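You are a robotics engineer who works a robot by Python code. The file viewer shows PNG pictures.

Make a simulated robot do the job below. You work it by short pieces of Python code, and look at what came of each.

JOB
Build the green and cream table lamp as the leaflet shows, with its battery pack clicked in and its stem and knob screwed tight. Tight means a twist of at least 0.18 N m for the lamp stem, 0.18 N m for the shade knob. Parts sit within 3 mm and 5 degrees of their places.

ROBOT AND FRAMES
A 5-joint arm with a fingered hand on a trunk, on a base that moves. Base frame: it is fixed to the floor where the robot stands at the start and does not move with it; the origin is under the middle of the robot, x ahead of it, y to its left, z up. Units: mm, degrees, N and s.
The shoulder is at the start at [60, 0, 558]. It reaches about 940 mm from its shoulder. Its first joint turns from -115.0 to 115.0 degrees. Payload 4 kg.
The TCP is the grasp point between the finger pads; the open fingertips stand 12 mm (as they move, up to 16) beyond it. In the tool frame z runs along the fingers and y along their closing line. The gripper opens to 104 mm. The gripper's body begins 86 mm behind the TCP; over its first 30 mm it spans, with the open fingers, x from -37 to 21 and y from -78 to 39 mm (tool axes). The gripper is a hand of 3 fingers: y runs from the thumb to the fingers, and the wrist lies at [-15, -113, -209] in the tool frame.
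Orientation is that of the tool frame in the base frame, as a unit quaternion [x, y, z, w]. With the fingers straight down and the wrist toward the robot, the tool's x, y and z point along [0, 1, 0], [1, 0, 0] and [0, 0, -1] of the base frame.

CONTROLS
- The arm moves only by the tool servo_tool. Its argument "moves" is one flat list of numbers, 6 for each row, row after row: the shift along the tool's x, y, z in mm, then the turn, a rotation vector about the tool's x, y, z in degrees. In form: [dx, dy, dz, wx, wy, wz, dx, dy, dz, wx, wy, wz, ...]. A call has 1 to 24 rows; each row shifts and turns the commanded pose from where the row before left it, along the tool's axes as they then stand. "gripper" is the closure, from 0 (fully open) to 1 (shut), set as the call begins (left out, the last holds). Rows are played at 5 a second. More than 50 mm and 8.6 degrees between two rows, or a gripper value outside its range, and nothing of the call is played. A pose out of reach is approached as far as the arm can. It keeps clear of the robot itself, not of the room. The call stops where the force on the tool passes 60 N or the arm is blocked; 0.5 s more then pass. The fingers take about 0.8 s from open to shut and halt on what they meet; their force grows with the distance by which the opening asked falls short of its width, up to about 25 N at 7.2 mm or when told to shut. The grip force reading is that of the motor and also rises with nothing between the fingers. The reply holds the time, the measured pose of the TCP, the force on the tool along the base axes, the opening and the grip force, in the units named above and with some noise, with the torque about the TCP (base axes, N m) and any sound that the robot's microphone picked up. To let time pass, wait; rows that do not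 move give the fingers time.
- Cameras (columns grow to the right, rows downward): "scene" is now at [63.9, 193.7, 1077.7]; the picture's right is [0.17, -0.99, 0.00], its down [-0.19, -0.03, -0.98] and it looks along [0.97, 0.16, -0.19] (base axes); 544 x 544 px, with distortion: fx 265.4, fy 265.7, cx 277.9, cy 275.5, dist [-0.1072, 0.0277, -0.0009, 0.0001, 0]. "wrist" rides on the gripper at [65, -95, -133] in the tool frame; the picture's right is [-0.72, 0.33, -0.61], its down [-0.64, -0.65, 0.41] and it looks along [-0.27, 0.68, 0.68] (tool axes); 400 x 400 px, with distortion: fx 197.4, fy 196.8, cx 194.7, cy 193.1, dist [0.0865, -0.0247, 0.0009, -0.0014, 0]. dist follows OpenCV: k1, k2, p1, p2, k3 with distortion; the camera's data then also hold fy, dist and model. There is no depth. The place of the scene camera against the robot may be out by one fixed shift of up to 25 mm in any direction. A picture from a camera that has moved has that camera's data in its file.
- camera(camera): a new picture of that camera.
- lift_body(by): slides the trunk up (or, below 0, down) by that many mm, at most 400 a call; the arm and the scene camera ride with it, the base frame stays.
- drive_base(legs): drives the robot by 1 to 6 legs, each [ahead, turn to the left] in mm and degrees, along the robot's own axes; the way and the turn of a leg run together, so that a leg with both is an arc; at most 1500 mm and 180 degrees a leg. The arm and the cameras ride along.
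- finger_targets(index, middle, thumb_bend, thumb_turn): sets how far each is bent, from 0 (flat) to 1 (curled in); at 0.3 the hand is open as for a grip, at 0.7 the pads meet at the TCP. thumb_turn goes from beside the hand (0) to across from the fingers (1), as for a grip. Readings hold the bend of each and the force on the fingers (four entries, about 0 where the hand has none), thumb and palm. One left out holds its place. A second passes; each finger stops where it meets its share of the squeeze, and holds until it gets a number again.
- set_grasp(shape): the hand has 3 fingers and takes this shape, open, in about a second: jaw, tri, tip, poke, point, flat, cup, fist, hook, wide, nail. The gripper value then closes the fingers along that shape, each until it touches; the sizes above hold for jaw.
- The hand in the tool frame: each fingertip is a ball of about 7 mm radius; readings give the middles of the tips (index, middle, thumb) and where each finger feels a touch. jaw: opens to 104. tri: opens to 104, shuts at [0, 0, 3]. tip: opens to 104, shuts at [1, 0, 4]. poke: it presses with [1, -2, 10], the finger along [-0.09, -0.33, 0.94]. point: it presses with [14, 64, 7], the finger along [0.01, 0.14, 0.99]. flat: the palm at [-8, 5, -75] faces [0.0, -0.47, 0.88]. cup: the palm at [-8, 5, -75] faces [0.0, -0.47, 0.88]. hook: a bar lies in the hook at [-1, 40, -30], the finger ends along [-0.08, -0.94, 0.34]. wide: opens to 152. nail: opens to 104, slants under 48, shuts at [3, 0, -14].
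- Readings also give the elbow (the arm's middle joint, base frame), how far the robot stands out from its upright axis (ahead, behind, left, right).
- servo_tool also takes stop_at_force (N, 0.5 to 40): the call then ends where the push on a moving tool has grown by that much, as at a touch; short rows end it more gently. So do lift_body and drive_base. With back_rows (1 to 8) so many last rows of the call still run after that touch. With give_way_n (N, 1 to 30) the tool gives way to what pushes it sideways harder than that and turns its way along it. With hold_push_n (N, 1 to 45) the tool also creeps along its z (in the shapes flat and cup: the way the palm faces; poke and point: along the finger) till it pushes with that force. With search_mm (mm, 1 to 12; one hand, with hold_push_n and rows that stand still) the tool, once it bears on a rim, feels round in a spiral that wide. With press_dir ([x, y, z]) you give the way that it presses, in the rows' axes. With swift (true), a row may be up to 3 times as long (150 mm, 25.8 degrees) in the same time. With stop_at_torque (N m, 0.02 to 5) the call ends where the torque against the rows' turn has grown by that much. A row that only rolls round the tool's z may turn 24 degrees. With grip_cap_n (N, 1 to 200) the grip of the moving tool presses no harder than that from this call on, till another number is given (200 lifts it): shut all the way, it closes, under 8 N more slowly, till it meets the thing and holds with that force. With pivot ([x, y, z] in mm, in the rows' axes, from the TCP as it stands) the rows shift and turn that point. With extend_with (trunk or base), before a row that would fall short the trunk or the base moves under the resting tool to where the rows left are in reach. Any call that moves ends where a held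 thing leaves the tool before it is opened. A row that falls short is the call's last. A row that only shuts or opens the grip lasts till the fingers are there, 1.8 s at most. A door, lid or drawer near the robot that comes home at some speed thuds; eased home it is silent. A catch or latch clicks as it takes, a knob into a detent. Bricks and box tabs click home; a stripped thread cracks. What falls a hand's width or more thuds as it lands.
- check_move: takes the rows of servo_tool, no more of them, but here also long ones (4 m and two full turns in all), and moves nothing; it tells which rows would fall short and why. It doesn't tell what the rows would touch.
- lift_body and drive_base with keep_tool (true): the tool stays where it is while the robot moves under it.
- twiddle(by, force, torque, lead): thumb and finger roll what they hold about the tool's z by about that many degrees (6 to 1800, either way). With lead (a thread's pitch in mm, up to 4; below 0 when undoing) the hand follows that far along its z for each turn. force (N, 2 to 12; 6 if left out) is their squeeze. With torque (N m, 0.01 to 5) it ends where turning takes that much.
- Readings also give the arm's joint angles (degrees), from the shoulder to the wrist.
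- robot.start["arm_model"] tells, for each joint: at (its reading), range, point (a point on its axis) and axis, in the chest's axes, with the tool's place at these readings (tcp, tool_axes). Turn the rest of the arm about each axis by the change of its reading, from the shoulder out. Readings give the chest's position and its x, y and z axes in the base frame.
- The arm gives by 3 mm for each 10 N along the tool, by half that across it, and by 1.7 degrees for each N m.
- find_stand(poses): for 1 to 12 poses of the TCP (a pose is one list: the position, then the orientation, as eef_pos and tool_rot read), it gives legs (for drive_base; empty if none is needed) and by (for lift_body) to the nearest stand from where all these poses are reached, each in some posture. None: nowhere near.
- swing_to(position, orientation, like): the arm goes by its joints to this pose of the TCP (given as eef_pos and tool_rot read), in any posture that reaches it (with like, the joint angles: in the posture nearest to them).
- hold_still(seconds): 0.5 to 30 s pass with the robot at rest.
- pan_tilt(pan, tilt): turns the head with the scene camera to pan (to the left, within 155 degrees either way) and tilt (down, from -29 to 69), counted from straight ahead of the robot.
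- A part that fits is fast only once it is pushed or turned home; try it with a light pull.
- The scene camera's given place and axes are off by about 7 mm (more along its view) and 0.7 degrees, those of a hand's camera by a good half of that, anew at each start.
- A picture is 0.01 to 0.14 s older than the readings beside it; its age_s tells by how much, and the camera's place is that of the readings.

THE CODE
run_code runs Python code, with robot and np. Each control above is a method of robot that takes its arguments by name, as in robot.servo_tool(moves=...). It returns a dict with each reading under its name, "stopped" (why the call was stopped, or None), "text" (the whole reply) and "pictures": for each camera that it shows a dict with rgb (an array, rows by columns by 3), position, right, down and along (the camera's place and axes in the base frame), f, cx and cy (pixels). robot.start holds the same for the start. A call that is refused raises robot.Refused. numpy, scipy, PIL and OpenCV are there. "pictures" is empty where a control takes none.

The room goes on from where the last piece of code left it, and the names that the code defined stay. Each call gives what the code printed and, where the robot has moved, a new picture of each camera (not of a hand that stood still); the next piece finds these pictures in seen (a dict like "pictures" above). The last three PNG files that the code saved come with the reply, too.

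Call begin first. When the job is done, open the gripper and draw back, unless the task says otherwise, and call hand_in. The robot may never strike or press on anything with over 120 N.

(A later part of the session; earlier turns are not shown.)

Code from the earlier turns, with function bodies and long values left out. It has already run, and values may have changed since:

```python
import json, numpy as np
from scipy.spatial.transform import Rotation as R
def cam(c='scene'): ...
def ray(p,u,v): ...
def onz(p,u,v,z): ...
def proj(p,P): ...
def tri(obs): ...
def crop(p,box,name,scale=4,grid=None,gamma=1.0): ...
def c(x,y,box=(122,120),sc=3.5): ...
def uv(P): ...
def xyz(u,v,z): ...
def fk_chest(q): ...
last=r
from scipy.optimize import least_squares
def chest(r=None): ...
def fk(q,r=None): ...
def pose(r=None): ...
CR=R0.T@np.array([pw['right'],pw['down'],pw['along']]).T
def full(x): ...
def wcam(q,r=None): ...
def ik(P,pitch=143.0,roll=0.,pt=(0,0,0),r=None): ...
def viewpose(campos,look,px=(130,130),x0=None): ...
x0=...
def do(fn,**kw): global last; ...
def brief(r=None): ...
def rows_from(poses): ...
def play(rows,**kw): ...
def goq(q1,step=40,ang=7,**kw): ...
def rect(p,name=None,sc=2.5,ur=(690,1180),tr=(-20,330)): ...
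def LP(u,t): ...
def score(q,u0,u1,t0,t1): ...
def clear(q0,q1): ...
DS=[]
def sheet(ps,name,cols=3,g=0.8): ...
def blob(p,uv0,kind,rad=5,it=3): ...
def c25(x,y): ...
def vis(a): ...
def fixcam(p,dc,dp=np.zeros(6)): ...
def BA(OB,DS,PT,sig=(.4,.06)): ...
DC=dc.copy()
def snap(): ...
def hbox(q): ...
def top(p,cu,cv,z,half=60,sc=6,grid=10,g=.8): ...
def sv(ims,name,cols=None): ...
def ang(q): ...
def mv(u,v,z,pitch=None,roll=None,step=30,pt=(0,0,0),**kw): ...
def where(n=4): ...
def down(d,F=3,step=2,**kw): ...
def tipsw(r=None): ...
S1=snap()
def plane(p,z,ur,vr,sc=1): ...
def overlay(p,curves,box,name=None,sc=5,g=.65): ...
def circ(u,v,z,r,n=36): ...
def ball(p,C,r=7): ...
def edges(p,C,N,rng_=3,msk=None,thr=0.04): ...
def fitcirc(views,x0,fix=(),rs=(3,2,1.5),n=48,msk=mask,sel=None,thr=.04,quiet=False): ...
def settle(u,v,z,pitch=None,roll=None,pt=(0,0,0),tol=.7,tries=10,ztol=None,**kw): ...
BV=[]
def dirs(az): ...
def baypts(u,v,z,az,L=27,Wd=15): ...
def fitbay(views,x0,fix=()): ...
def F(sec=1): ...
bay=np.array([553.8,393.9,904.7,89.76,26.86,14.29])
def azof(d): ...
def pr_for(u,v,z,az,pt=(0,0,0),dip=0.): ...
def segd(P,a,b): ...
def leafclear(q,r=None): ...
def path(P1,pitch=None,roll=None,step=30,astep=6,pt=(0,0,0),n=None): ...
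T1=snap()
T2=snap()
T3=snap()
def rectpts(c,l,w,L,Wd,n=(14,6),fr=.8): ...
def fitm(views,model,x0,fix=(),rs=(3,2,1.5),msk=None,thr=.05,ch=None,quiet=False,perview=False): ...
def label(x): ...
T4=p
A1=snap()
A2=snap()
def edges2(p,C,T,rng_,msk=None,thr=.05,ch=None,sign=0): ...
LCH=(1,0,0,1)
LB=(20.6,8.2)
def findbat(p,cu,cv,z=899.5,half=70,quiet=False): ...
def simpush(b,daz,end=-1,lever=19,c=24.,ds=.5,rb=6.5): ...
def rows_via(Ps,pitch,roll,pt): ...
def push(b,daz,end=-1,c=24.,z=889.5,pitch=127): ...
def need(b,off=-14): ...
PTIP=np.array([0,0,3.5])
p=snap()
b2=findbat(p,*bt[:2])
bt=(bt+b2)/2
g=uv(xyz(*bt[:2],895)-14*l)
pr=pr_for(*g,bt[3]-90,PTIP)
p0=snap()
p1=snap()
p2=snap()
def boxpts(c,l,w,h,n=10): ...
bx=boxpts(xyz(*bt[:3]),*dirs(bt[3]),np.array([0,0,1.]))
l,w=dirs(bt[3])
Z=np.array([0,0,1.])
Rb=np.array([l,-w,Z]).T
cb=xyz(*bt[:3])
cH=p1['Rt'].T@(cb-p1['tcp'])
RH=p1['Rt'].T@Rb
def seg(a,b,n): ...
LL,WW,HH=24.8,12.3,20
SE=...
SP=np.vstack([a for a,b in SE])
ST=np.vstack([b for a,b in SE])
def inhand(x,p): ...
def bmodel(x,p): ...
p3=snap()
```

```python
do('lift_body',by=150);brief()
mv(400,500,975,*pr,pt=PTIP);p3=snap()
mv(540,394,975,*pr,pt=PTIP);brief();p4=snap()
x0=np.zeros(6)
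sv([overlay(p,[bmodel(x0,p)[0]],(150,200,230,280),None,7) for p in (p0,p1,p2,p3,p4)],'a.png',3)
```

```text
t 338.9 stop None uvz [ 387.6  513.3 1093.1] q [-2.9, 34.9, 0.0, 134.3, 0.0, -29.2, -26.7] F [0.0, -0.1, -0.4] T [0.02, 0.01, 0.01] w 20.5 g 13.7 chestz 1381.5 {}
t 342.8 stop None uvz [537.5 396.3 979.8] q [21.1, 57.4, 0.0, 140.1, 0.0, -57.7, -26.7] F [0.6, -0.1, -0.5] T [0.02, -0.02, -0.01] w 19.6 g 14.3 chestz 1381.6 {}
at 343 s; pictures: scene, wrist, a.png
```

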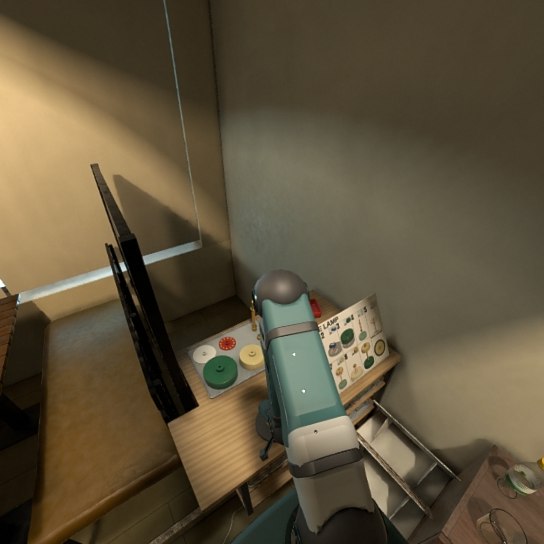

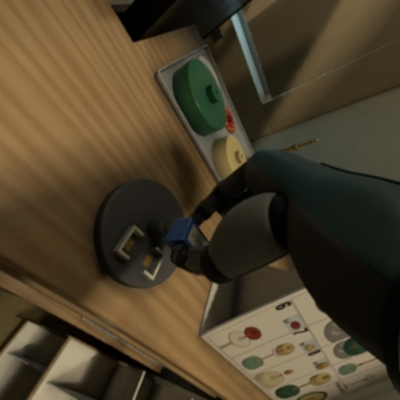

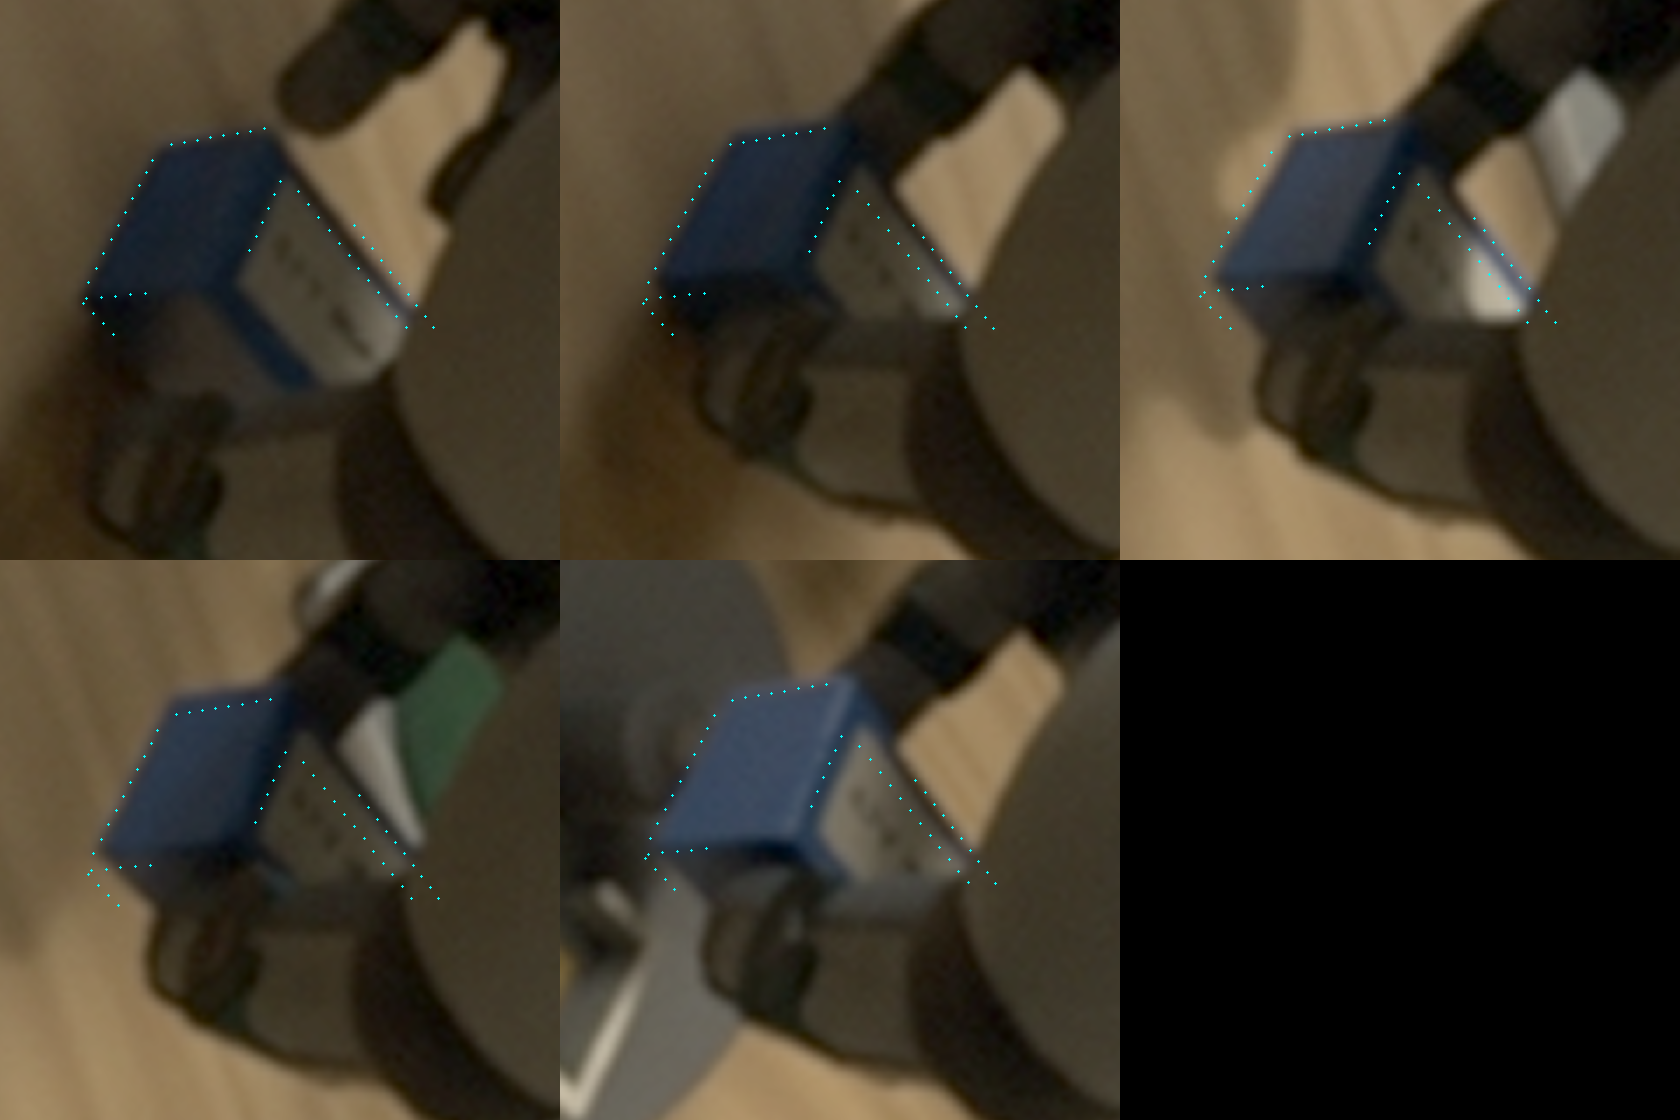

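```python
allp=DS+[S1]+BV+[T1,T2,T3,T4,A1,A2,p0,p1,p2,p3,p4]
for i,p in enumerate(allp):
    cp=p['Rt'].T@(p['position']-p['tcp'])-(0 if i<len(DS) else DC[:3]);M=p['Rt'].T@np.array([p['right'],p['down'],p['along']]).T
    if i>=len(DS): M=M@R.from_rotvec(np.radians(DC[3:])).as_matrix().T
    print(i,np.round(cp,1),np.round(np.degrees(R.from_matrix(M@CR.T).as_rotvec()),2))
for i in range(5):
    r=robot.camera(camera='wrist');p=r['pictures']['wrist'];print(r.get('time'),r.get('eef_pos'),r.get('tool_rot'),p['position'],p['along'])
    r=do('hold_still',seconds=1);print(r['time'],r['eef_pos'],r['tool_rot'],r['joint angles'],np.round(fk(r['joint angles'])[0],1))
```

```text
0 [  66.7  -94.1 -133.5] [-0.14 -0.07  0.08]
1 [  66.4  -93.2 -132.1] [-0.14 -0.24 -0.01]
2 [  65.2  -95.4 -131.8] [-0.14 -0.12  0.01]
3 [  64.5  -94.3 -133.1] [-0.24 -0.14 -0.  ]
4 [  61.5  -93.6 -130.8] [-0.21 -0.12  0.02]
5 [  65.7  -93.9 -133.6] [-0.19 -0.18 -0.07]
6 [  63.3  -94.8 -132.1] [ 0.02 -0.01  0.  ]
7 [  66.4  -94.3 -132.1] [-0.23 -0.16 -0.11]
8 [  65.6  -95.7 -133.3] [-0.36 -0.07 -0.05]
9 [  64.1  -93.8 -132. ] [-0.27 -0.19  0.03]
10 [  64.6  -95.  -131.7] [-0.23 -0.09 -0.07]
11 [  66.   -94.6 -131.6] [-0.31 -0.11  0.03]
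12 [  64.5  -93.3 -132.1] [-0.27 -0.18  0.  ]
13 [  66.7  -92.  -132.8] [-0.15 -0.03 -0.02]
14 [  64.5  -91.1 -132.2] [-0.22 -0.12  0.01]
15 [  64.6  -92.9 -131.8] [-0.07  0.03 -0.11]
16 [  65.5  -93.3 -130.8] [-0.22 -0.05  0.19]
17 [  65.1  -91.9 -133.4] [-0.2  -0.13  0.02]
18 [  65.3  -95.1 -132. ] [-0.26 -0.2  -0.04]
19 [  64.2  -94.4 -131.9] [-0.13 -0.12 -0.02]
20 [  65.4  -92.4 -131.3] [-0.16  0.08  0.07]
21 [  65.8  -93.5 -133. ] [-0.28 -0.09 -0.  ]
22 [  65.8  -93.4 -133. ] [-0.28 -0.08 -0.  ]
23 [  64.5  -92.4 -131.4] [-0.08 -0.1   0.04]
24 [  67.3  -92.3 -133.1] [-0.13 -0.18 -0.  ]
25 [  65.4  -93.4 -133. ] [-0.13  0.04  0.1 ]
None None None [ 528.4   52.5 1087.9] [ 0.7332  0.3687 -0.5713]
344.4 [662.7, 83.5, 979.8] [0.254, 0.956, -0.037, 0.142] [21.1, 57.4, 0.0, 140.1, 0.0, -57.7, -26.7] [663.4  82.9 979.1]
None None None [ 528.3   52.6 1087.9] [ 0.7332  0.3688 -0.5713]
345.4 [662.7, 83.6, 979.9] [0.254, 0.956, -0.037, 0.142] [21.1, 57.4, 0.0, 140.1, 0.0, -57.7, -26.7] [663.4  82.9 979.1]
None None None [ 528.3   52.6 1087.9] [ 0.7333  0.3688 -0.5712]
346.4 [662.7, 83.5, 979.9] [0.254, 0.956, -0.037, 0.142] [21.1, 57.4, 0.0, 140.1, 0.0, -57.7, -26.7] [663.4  82.9 979.1]
None None None [ 528.3   52.6 1087.9] [ 0.7333  0.3687 -0.5712]
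347.4 [662.7, 83.5, 979.9] [0.254, 0.956, -0.037, 0.142] [21.1, 57.4, 0.0, 140.1, 0.0, -57.7, -26.7] [663.4  82.9 979.1]
None None None [ 528.3   52.6 1087.9] [ 0.7332  0.3688 -0.5712]
348.4 [662.7, 83.5, 979.9] [0.254, 0.956, -0.037, 0.142] [21.1, 57.4, 0.0, 140.1, 0.0, -57.7, -26.7] [663.4  82.9 979.1]
at 348 s; pictures: scene, wrist
```

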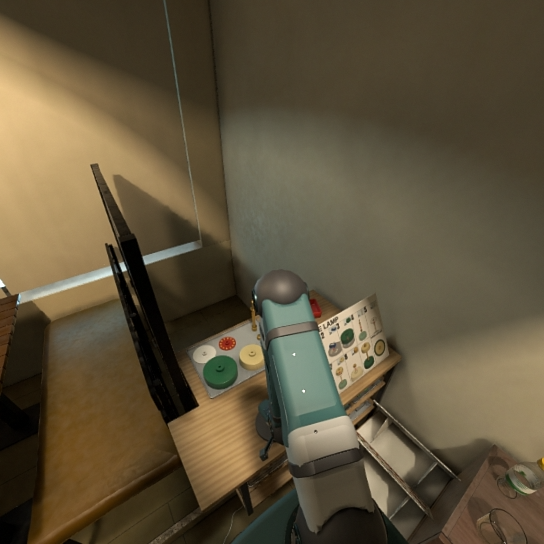

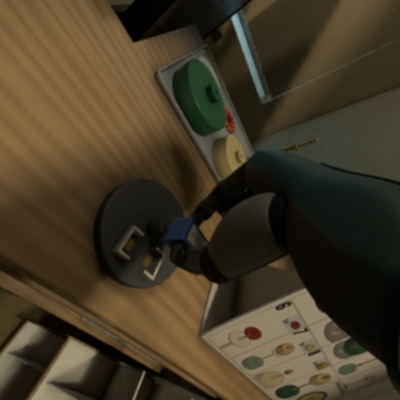

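```python
cps=[];Ms=[];fe=[]
for i,p in enumerate(allp):
    cp=p['Rt'].T@(p['position']-p['tcp'])-(0 if i<len(DS) else DC[:3]);M=p['Rt'].T@np.array([p['right'],p['down'],p['along']]).T
    if i>=len(DS): M=M@R.from_rotvec(np.radians(DC[3:])).as_matrix().T
    cps.append(cp);Ms.append(M)
CPn=np.mean(cps,0);CRn=R.from_matrix(Ms).mean().as_matrix();print(CPn)
CPt=CPn+DC[:3];CRt=CRn@R.from_rotvec(np.radians(DC[3:])).as_matrix()   # true mount
def mk(p,tcp,Rt):
    q=dict(p);q['tcp']=tcp;q['Rt']=Rt;q['position']=tcp+Rt@CPt;q['right'],q['down'],q['along']=(Rt@CRt).T;return q
def refuse(p):   # from an older snap (camera already corrected)
    Rc=np.array([p['right'],p['down'],p['along']]).T@CRt.T;Rt=R.from_matrix([Rc,p['Rt']]).mean().as_matrix()
    return mk(p,(p['tcp']+p['position']-Rt@CPt)/2,Rt)
FKE=[]
def snap(n=1):
    r=do('hold_still',seconds=0.6);p=cam('wrist')
    if n>1: p['rgb']=np.mean([p['rgb']]+[cam('wrist')['rgb'] for _ in range(n-1)],0).round().astype(np.uint8)
    t1,R1=pose(r);R2=np.array([p['right'],p['down'],p['along']]).T@CRn.T;t3,R3,_=fk(r['joint angles'])
    Rt=R.from_matrix([R1,R2]).mean().as_matrix();t2=np.array(p['position'])-Rt@CPn
    FKE.append((t1,t2,t3,np.degrees(R.from_matrix(R3@Rt.T).as_rotvec()),r['chest position']))
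    q=mk(p,(t1+t2)/2,Rt);q['q']=r['joint angles'];q['tips']=r['fingertips'];q['r']=r
    return q
P0_,P1_,P2_,P3_,P4_=[refuse(p) for p in (p0,p1,p2,p3,p4)]
cH=P1_['Rt'].T@(cb-P1_['tcp']);RH=P1_['Rt'].T@Rb
def fitp(views,model,x0,prior,rs=(3,2,1.5),thr=.05,ch=None,sig=.5,quiet=False):
    x=np.array(x0,float)
    for rg in rs:
        E=[edges2(p,*model(x,p),rg,None,thr,ch) for p in views]
        def f(y):
            res=[]
            for p,Ei in zip(views,E):
                if Ei:
                    C=model(y,p)[0];a=proj(p,C[[e[0] for e in Ei]]);d=((a-np.array([e[1] for e in Ei]))*np.array([e[2] for e in Ei])).sum(1)/sig
                    res.append(np.sign(d)*np.sqrt(np.log1p(d*d))/np.sqrt(len(views)))
            return np.concatenate(res+[prior(y)])
        o=least_squares(f,x);x=o.x
    sd=np.sqrt(np.diag(np.linalg.inv(o.jac.T@o.jac)))
    if not quiet: print(np.round(x,1),'sd',np.round(sd,1),'n',len(o.fun),'mad',round(np.median(abs(o.fun))*sig*np.sqrt(len(views)),2))
    return x
pri=lambda y:y/np.array([1,1.5,1,3,3,3])
xa=fitp([P0_],bmodel,x0,pri)
xb=fitp([P2_,P3_,P4_],bmodel,x0,pri)
for p in (P1_,P2_,P3_,P4_): fitp([p],bmodel,xb,pri)
c,Rr=inhand(xb,P4_);print(uv(c),azof(Rr[:,0]),np.round(np.degrees(np.arcsin(Rr[2,:2])),1),'in tool',P4_['Rt'].T@(c+Rr@[-14,0,-4.5]-P4_['tcp']))
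sv([overlay(p,[bmodel(x,p)[0]],(150,200,230,280),None,7) for p,x in ((P0_,xa),(P2_,xb),(P4_,xb))],'a.png',3)
```

```text
[  65.18113302  -93.60930024 -132.277986  ]
[ 0.  -0.6  0.2 -1.3  1.4 -0.4] sd [0.5 0.5 0.6 1.4 0.7 0.7] n 50 mad 0.14
[ 0.5  1.3  1.1 -0.4  3.2 -0.3] sd [0.5 0.5 0.6 1.7 0.9 0.9] n 141 mad 0.29
[ 0.1  1.2  1.1 -0.7  2.5 -2.4] sd [0.5 0.5 0.6 1.5 0.7 0.8] n 52 mad 0.12
[ 0.1  1.3  1.4 -0.7  2.1 -2.4] sd [0.5 0.5 0.6 1.5 0.8 0.8] n 49 mad 0.18
[ 0.8  1.2  1.4 -2.   2.6  0.5] sd [0.5 0.5 0.6 1.4 0.7 0.8] n 50 mad 0.13
[ 0.5  1.4  1.  -0.   5.3  0.9] sd [0.5 0.5 0.6 1.4 0.8 0.8] n 54 mad 0.21
[553.40685555 397.42970946 981.62091576] 90.85091993457253 [-3.1 -0.5] in tool [-0.97688814  1.38118315  2.50995031]
at 348 s; pictures: a.png
```

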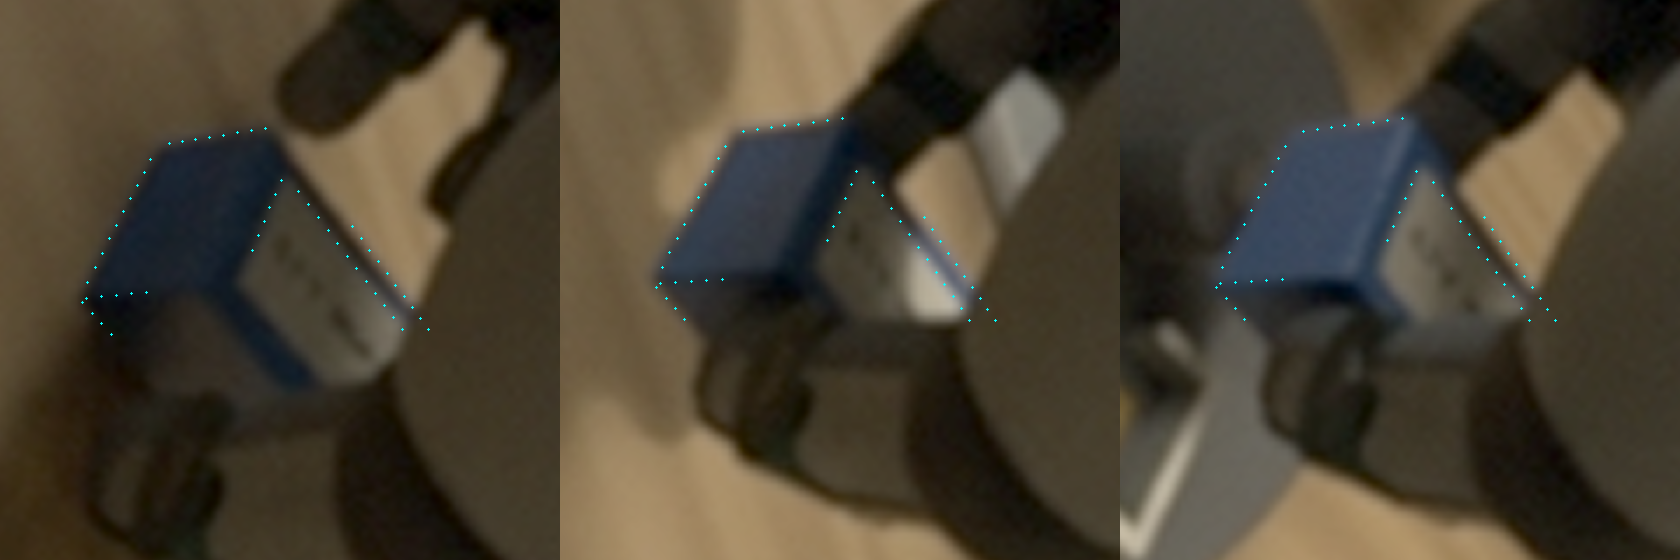

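```python
def shift(du,dv,dz,step=10,**kw):
    """pure relative move, pitch and roll kept"""
    q0=np.array(last['joint angles']);p0,R0,_=fk(q0);a,ro=ang(q0);d=xyz(du,dv,dz);n=max(1,int(np.ceil(np.linalg.norm(d)/step)))
    ps=[(p0,R0)]
    for i in range(1,n+1):
        q,e=ik(p0+d*i/n,a,ro);assert e<.3,(q,e);ps.append(fk(q)[:2])
    return play(rows_from(ps),**kw)
mv(539,392.5,945,139.6,-27.8,pt=PTIP,step=10);H1=snap(3)
def both(p,xb):
    xb=fitp([p],bmodel,xb,pri);c,Rr=inhand(xb,p);bot=uv(c+Rr@[0,0,-20])
    by=fitbay([p],bay,fix=(2,3,4,5))
    print('bottom',np.round(bot,1),'az',round(azof(Rr[:,0]),1),'tilt',np.round(np.degrees(np.arcsin(Rr[2,:2])),1),'bay',np.round(by[:2],1),'err',np.round(by[:2]-bot[:2],1))
    return xb,by,bot
xb,by,bot=both(H1,xb)
overlay(H1,[bmodel(xb,H1)[0],baypts(*by)],(100,190,230,320),'a.png',7);
```

```text
[ 0.3  1.9  0.8 -1.1  5.7 -0.3] sd [0.5 0.6 0.6 1.3 0.8 0.8] n 55 mad 0.17
bottom [552.7 393.7 928.4] az 90.6 tilt [-5.1 -1. ] bay [555.  393.5] err [ 2.3 -0.3]
at 350 s; pictures: scene, wrist, a.png
```

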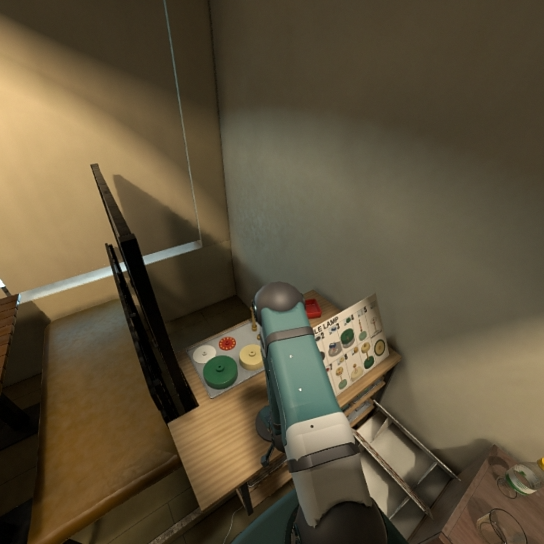

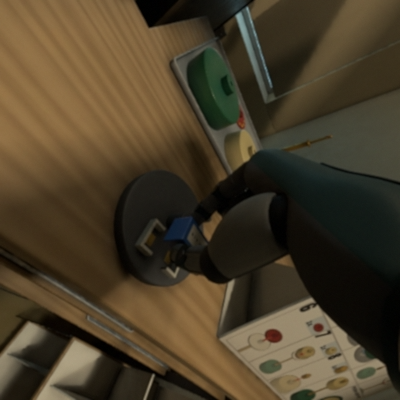

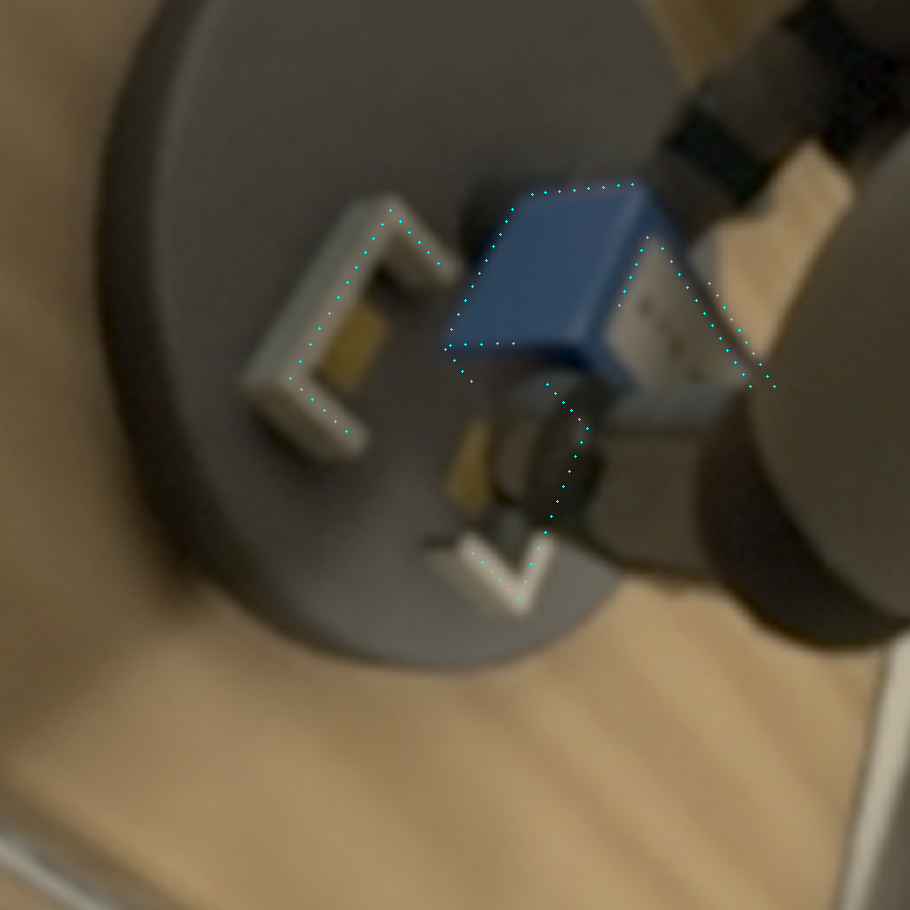

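```python
BE=[seg((-25.4,-12.8,0),(-25.4,12.8,0),10),seg((-25.4,-12.8,0),(-12.5,-12.8,0),6),seg((-28.4,15.8,0),(-12.5,15.8,0),7),seg((28.4,-15.8,0),(28.4,-5,0),5),seg((12.5,-12.8,0),(25.4,-12.8,0),6)]
BP=np.vstack([a for a,b in BE]);BT=np.vstack([b for a,b in BE])
def baymodel(x,p=None,n=None):
    l,w=dirs(x[3]);M=np.array([l,-w,Z]).T;return (xyz(*x[:3])+BP@M.T)[:n],(BT@M.T)[:n]
def both(p,xb,n=None):
    xb=fitp([p],bmodel,xb,pri,quiet=True);c,Rr=inhand(xb,p);bot=uv(c+Rr@[0,0,-20])
    by=fitp([p],lambda x,p:baymodel(x,p,n),bay[:4],lambda y:(y-bay[:4])/[2,2,.4,.2],rs=(2,1.5),quiet=True)
    print('xb',np.round(xb,1),'bottom',np.round(bot,1),'az',round(azof(Rr[:,0]),1),'tilt',np.round(np.degrees(np.arcsin(Rr[2,:2])),1),'bay',np.round(by,1),'err',np.round(by[:2]-bot[:2],1))
    return xb,by,bot
xb,by,bot=both(H1,xb)
shift(1.0,0,-17,step=6,stop_at_force=3);brief();H2=snap(3)
xb,by2,bot=both(H2,xb,23)
sv([overlay(p,[bmodel(xb,p)[0],baymodel(b)[0]],(120,200,220,300),None,8) for p,b in ((H1,by),(H2,by2))],'a.png')
```

```text
xb [ 0.3  1.9  0.8 -1.1  5.7 -0.3] bottom [552.7 393.7 928.4] az 90.6 tilt [-5.1 -1. ] bay [555.6 393.8 905.   89.7] err [3.  0.1]
t 351.4 stop None uvz [540.3 392.2 930.6] q [21.6, 67.4, 0.0, 134.3, 0.0, -62.4, -27.6] F [-0.5, 0.4, -0.6] T [0.01, 0.01, 0.01] w 20.1 g 13.7 chestz 1381.6 {}
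xb [-0.3  1.4  1.2 -1.6  5.3  0. ] bottom [553.4 392.9 912.4] az 90.4 tilt [-4.6 -1.6] bay [554.9 393.7 904.8  89.8] err [1.5 0.8]
at 352 s; pictures: scene, wrist, a.png
```

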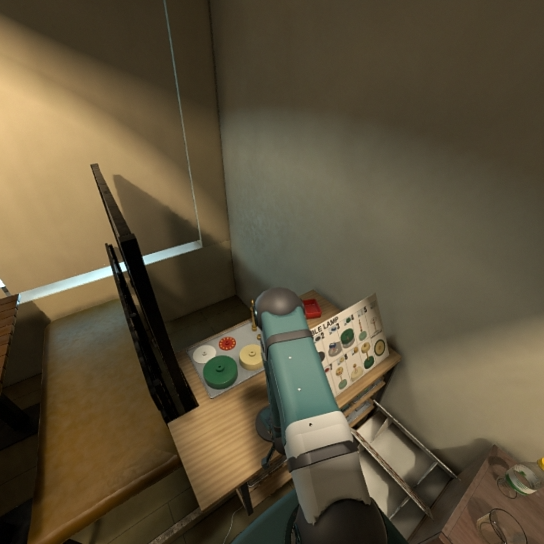

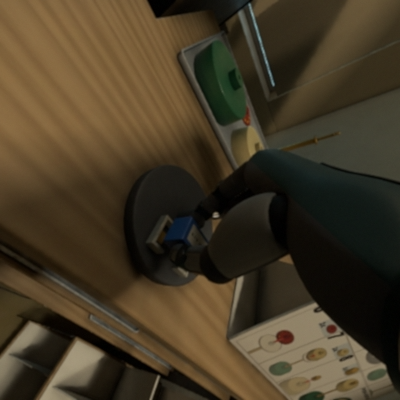

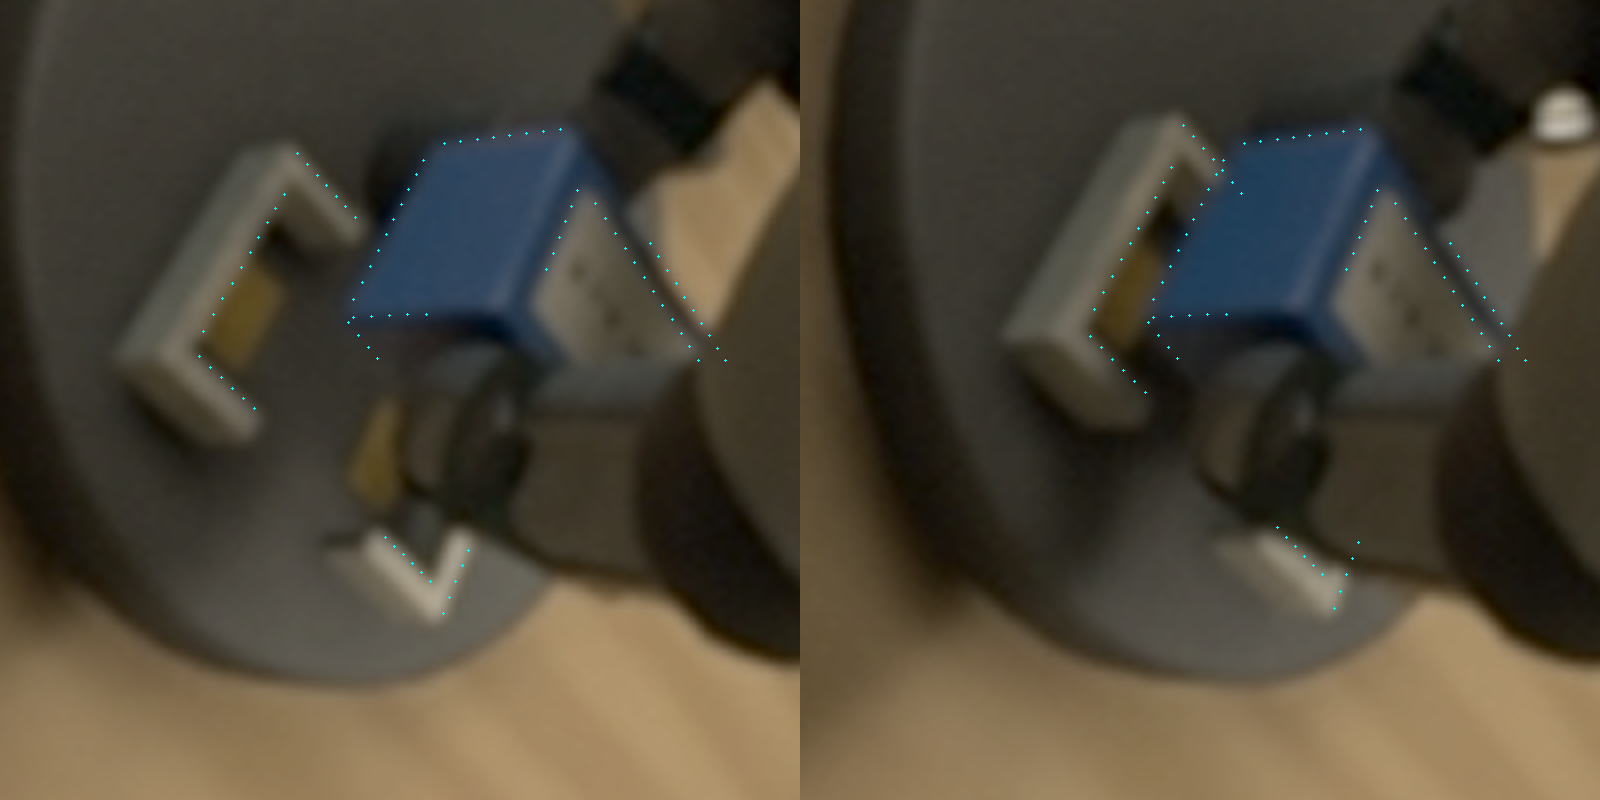

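```python
shift(0.3,0.4,-7.5,step=1.5,stop_at_force=2.5);F();H3=snap(3);xb,by3,bot=both(H3,xb,20)
shift(1.0,0,0,step=1.5,stop_at_force=3);F();H4=snap(3);xb4,by4,bot=both(H4,xb,20)
sv([overlay(p,[bmodel(x,p)[0],baymodel(b)[0]],(120,200,220,300),None,8) for p,b,x in ((H3,by3,xb),(H4,by4,xb4))],'a.png')
```

```text
uvz [541.2 393.2 924.1] Fuv [ 0.1  0.  -0.5] Tuv [-0.02  0.01 -0.02] ff [13.0, 0.0, 0.0, 0.0, 13.0, 0.0] w 19.2
xb [-1.1  0.9  0.1 -0.2  1.5  1.8] bottom [554.7 394.  905.2] az 88.5 tilt [-0.7 -0.2] bay [555.6 393.  904.8  89.8] err [ 0.9 -0.9]
  uvz [541.1 392.7 924.7] Fuv [ 0.  -0.  -0.6] Tuv [0.02 0.01 0.01] ff [12.9, 0.0, 0.1, 0.1, 12.9, 0.0] w 19.2
xb [-1.8  0.2  0.2  0.5  1.8  3.3] bottom [553.9 394.1 905.3] az 87.1 tilt [-1.   0.6] bay [554.7 393.4 904.8  89.8] err [ 0.7 -0.6]
at 357 s; pictures: scene, wrist, a.png
```

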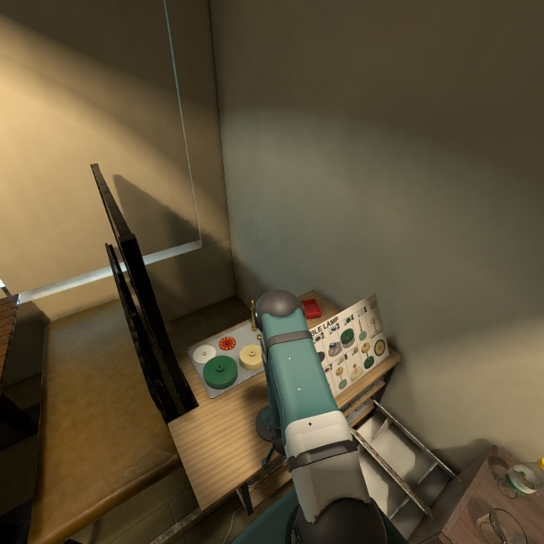

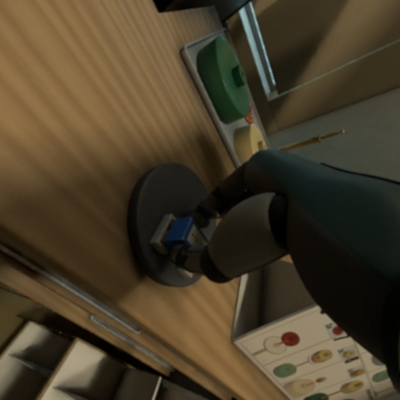

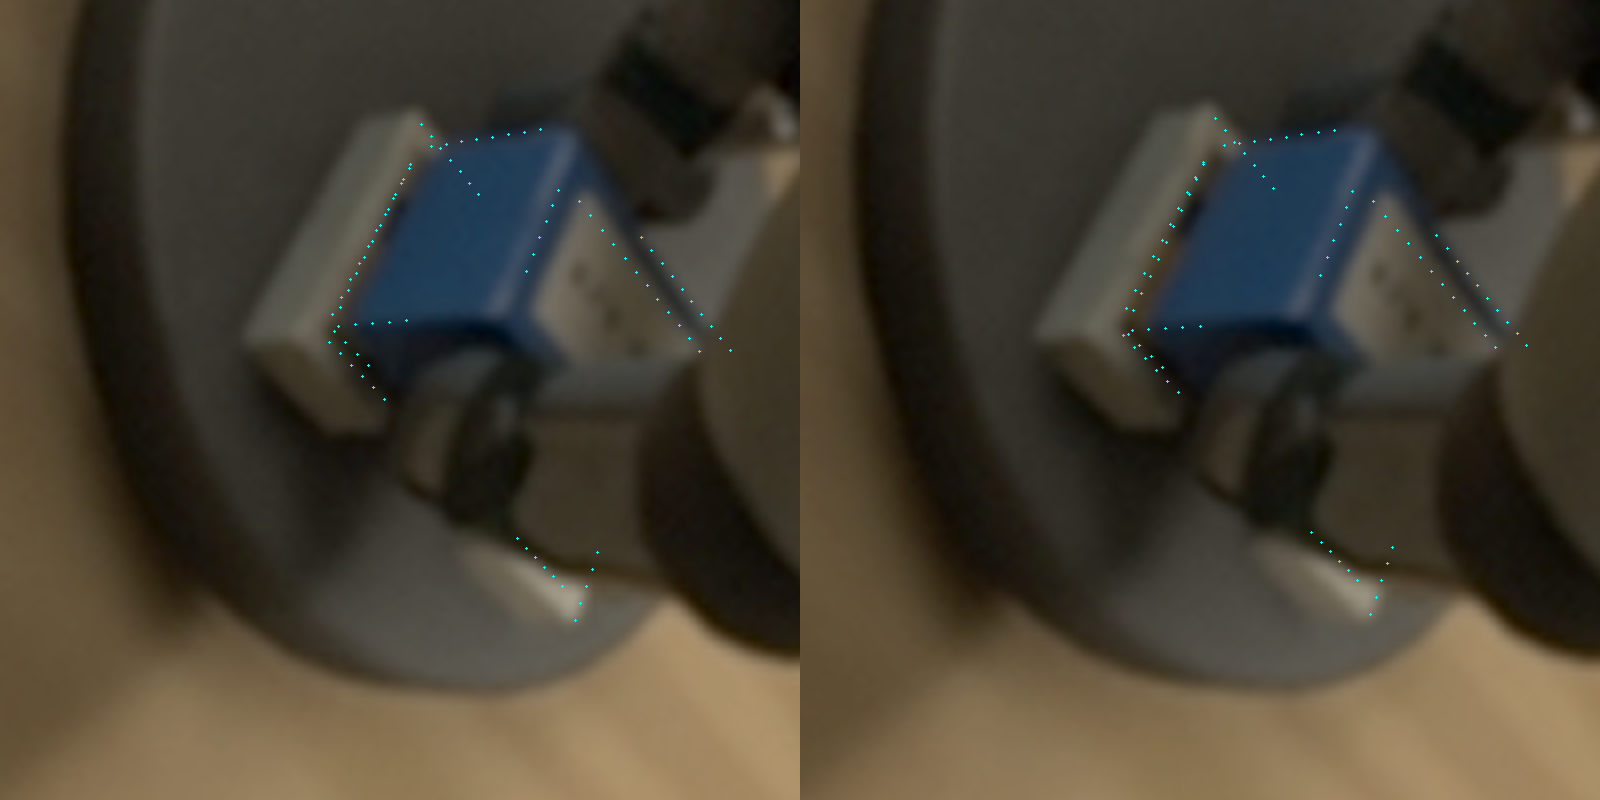

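```python
ims=[]
for i in range(3):
    r=shift(0,0,-2.5,step=1,stop_at_force=3);r=F();p=snap(2);ims.append(overlay(p,[],(120,200,220,300),None,6))
    if r['mean force'][2]>2.5 if 'mean force' in r else r['wrist_force'][2]>2.5: break
print(r['text'])
sv(ims,'a.png')
```

```text
uvz [540.4 391.8 921.4] Fuv [-0.1  0.4  0.1] Tuv [-0.    0.02  0.  ] ff [13.6, 0.0, 0.0, 0.0, 13.5, 0.0] w 19.4
  uvz [540.9 392.7 919.8] Fuv [-1.5  1.   1.7] Tuv [-0.03 -0.04 -0.01] ff [14.6, 0.1, 0.0, 0.0, 13.9, 0.1] w 20.1
  uvz [541.5 392.  916.3] Fuv [-0.5  0.9  0.9] Tuv [ 0.01 -0.03  0.04] ff [14.3, 0.0, 0.0, 0.0, 13.7, 0.0] w 20.1
time: 364.4
eef_pos: [663.9, 78.0, 916.3]
tool_rot: [0.253, 0.955, -0.037, 0.148]
wrist_force: [0.7, 0.2, 0.4]
mean force: [-0.03, 1.01, 0.94]
torque: [-0.01, -0.03, 0.04]
width: 20.1
grip_force: 14.3
shape: tip
bend: [0.62, 1.0, 0.63, 1.0]
finger forces: [14.3, 0.0, 0.0, 0.0, 13.7, 0.0]
fingertips: [[0.0, 17.4, 4.0], [-9.5, -2.7, -59.2], [-0.8, -17.1, 3.6]]
touch: [[0.0, 12.8, 3.9], -, [-1.3, -12.0, 2.8]]
joint angles: [21.7, 70.2, 0.0, 132.1, 0.0, -63.0, -27.7]
elbow: [641.8, 64.7, 1462.7]
trunk travel left (down, up): [-897.0, 93.0]
robot x, y, heading: [352.1, -194.1, 60.3]
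stands out: [446.0, 286.0, 326.0, 326.0]
chest position: [354.6, -193.2, 1381.6]
chest axes: [[0.4962, 0.8682, 0.0], [-0.8682, 0.4962, -0.0001], [-0.0001, 0.0001, 1.0]]
head pan, tilt: [-34.9, 34.9]
at 365 s; pictures: scene, wrist, a.png
```

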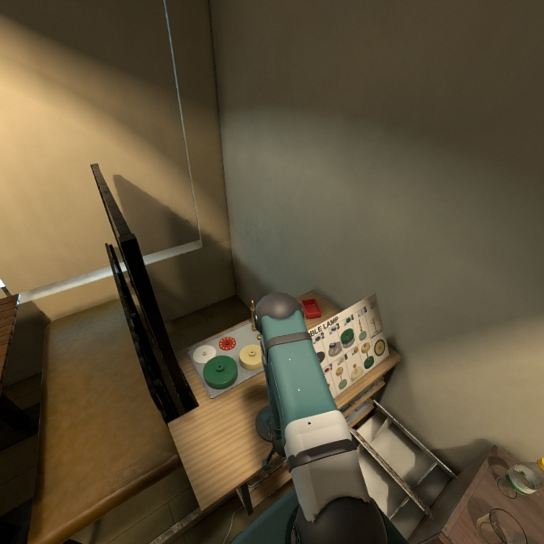

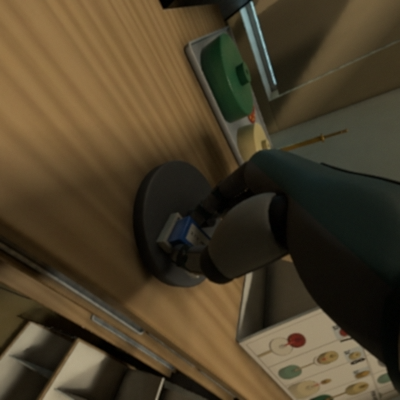

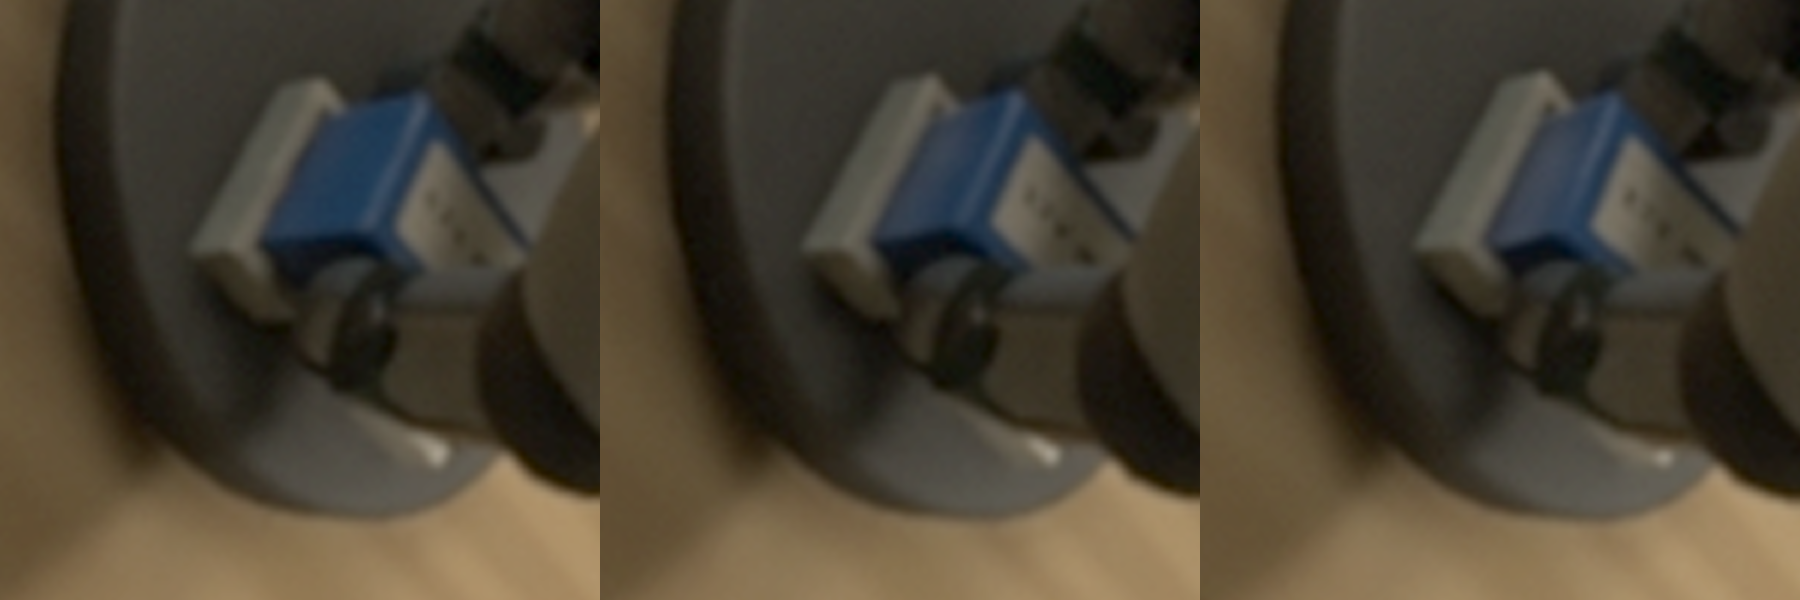

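```python
SE2=[seg((-LL,WW,-10),(-LL,WW,0),5),seg((-8,WW,0),(20,WW,0),10),seg((-LB[0],-LB[1],0),(-LB[0],LB[1],0),8),seg((-LB[0],LB[1],0),(15,LB[1],0),12),seg((-LB[0],-LB[1],0),(-12,-LB[1],0),4)]
def bmodel2(x,p):
    c,Rr=inhand(x,p);return c+np.vstack([a for a,b in SE2])@Rr.T,np.vstack([b for a,b in SE2])@Rr.T
xx=fitp([p],bmodel2,[0.3,1.5,1,0,-6,0],lambda y:(y-[0.3,1.5,1,0,-6,0])/np.array([1,1,1,2,10,2]),rs=(4,3,2));c,Rr=inhand(xx,p);print(uv(c),azof(Rr[:,0]),np.degrees(np.arcsin(Rr[2,:2])))
ims=[overlay(p,[bmodel2(xx,p)[0]],(120,200,220,300),None,6)]
for i in range(2):
    r=shift(-1,0,0,step=1);r=F();
    if uv(np.array(r['mean force']))[0]>1.5: break
p=snap(2);ims.append(overlay(p,[],(120,200,220,300),None,6))
r=play([0]*24,gripper=.68);print(r['text']);p=snap(2);ims.append(overlay(p,[],(120,200,220,300),None,6))
sv(ims,'a.png')
```

```text
[-0.3  2.   1.2  0.3 -3.2  1.7] sd [0.5 0.6 0.6 1.1 1.2 1.2] n 41 mad 0.13
[556.04551024 394.03366024 919.00304858] 88.7324174707722 [4.003595   0.36265868]
  uvz [539.5 392.2 915.2] Fuv [0.2 0.7 1.1] Tuv [ 0.04 -0.06  0.03] ff [13.7, 0.0, 0.0, 0.0, 13.0, 0.0] w 20.0
  uvz [538.8 392.9 915.7] Fuv [2.4 0.5 0. ] Tuv [0.02 0.   0.  ] ff [13.8, 0.0, 0.1, 0.0, 13.1, 0.1] w 19.6
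time: 370.3
eef_pos: [661.5, 80.1, 915.7]
tool_rot: [0.252, 0.956, -0.037, 0.147]
wrist_force: [0.6, 0.5, 0.0]
mean force: [0.48, -0.34, 0.08]
torque: [0.02, 0.0, 0.0]
width: 31.9
grip_force: 0.0
shape: tip
bend: [0.57, 0.93, 0.57, 1.0]
finger forces: [0.3, 0.0, 0.0, 0.1, 0.0, 0.1]
fingertips: [[-0.8, 23.1, 4.2], [-8.3, -3.8, -47.3], [0.5, -25.0, 3.4]]
joint angles: [21.3, 70.4, 0.0, 132.1, 0.0, -63.1, -27.4]
elbow: [641.5, 69.6, 1459.7]
joints allow a turn about the tool's z of: [0.0, 0.0]
trunk travel left (down, up): [-897.0, 93.0]
robot x, y, heading: [352.1, -194.1, 60.3]
stands out: [447.0, 286.0, 326.0, 326.0]
chest position: [354.7, -193.3, 1381.6]
chest axes: [[0.4961, 0.8682, 0.0], [-0.8682, 0.4961, 0.0], [0.0, 0.0, 1.0]]
head pan, tilt: [-34.9, 34.9]
at 371 s; pictures: scene, wrist, a.png
```

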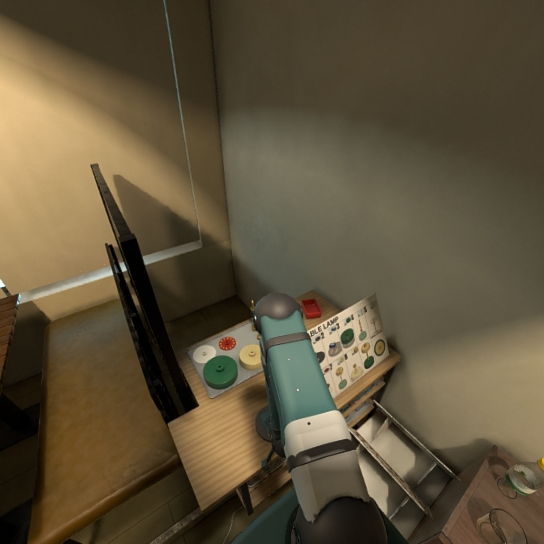

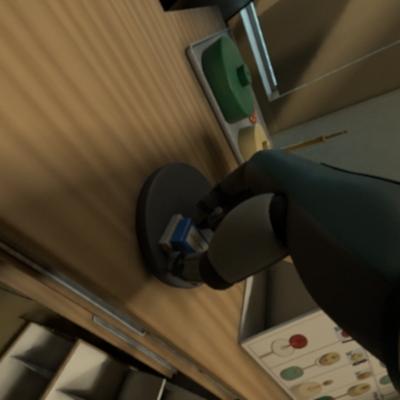

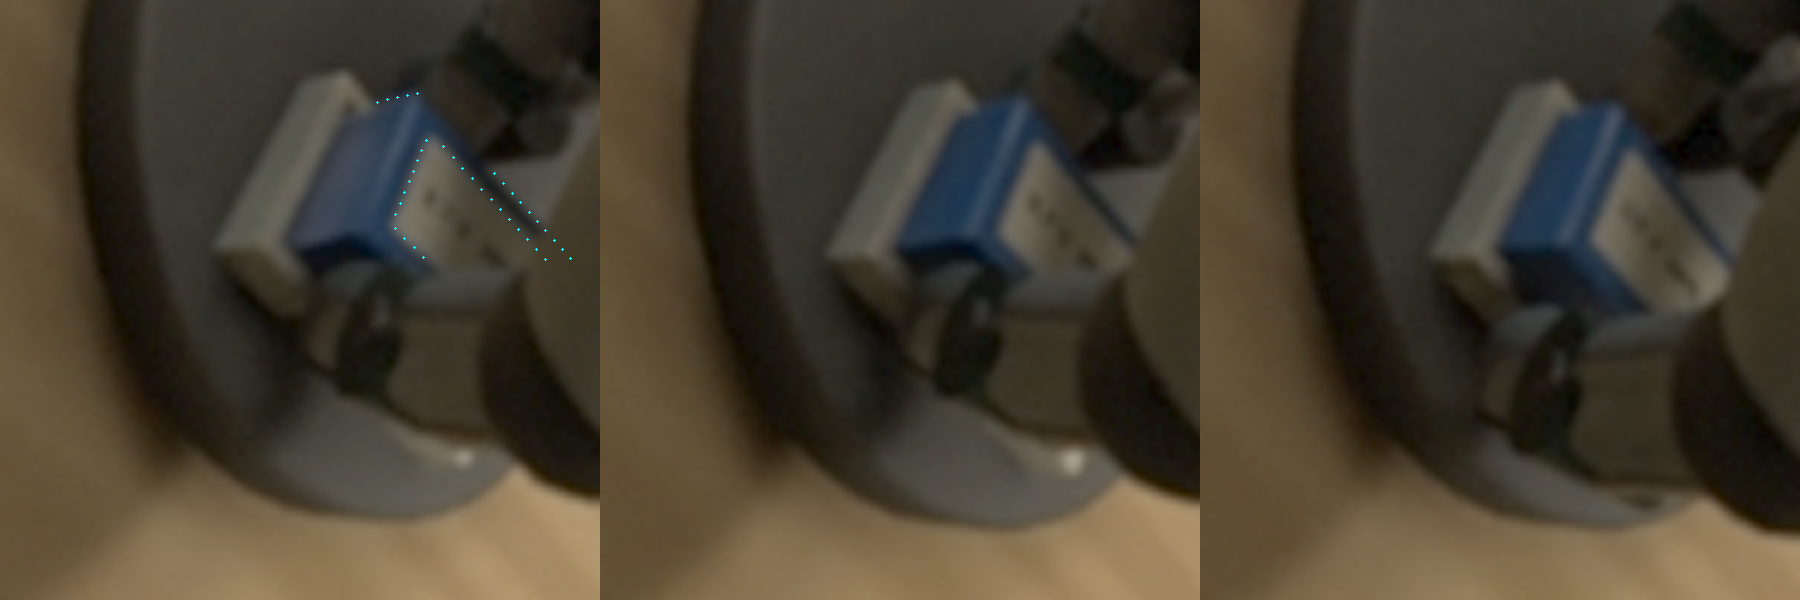

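```python
shift(-8,0,30,step=8);shift(0,0,40,step=15)
do('set_grasp',shape='poke')
Vs=[]
for P,pt,ro in [((575,440,985),150,0),((560,410,985),150,-45),((600,440,1000),165,-30),((545,420,975),135,0)]:
    mv(*P,pt,ro);Vs.append(snap(2))
def label6(x,p=None):
    l,w=dirs(x[3]);M=np.array([l,-w,Z]).T@R.from_rotvec(np.radians([x[4],x[5],0])).as_matrix()
    return rectpts(xyz(*x[:3]),M[:,0],M[:,1],*LB)
xs=fitm(Vs,label6,(554,394,918,89.8,0,0),ch=LCH,rs=(4,3,2,1.5))
def around(p,P,h=45): a=proj(p,P)[0];return (a[0]-h,a[1]-h,a[0]+h,a[1]+h)
sv([overlay(p,[label6(xs)[0]],around(p,xyz(554,394,910)),None,7) for p in Vs],'a.png',2)
```

```text
[5.545e+02 3.932e+02 9.167e+02 8.950e+01 8.000e-01 8.000e-01] n 160 mad 0.18
Traceback (most recent call last):
  File "code51", line 12, in <module>
    sv([overlay(p,[label6(xs)[0]],around(p,xyz(554,394,910)),None,7) for p in Vs],'a.png',2)
    ~~^^^^^^^^^^^^^^^^^^^^^^^^^^^^^^^^^^^^^^^^^^^^^^^^^^^^^^^^^^^^^^^^^^^^^^^^^^^^^^^^^^^^^^
  File "code19", line 24, in sv
    Image.fromarray(np.vstack([np.hstack(ims[i:i+cols]) for i in range(0,len(ims),cols)])).save(name)
                    ~~~~~~~~~^^^^^^^^^^^^^^^^^^^^^^^^^^^^^^^^^^^^^^^^^^^^^^^^^^^^^^^^^^^^
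ValueError: all the input array dimensions except for the concatenation axis must match exactly, but along dimension 1, the array at index 0 has size 1260 and the array at index 1 has size 1259
at 385 s; pictures: scene, wrist
```

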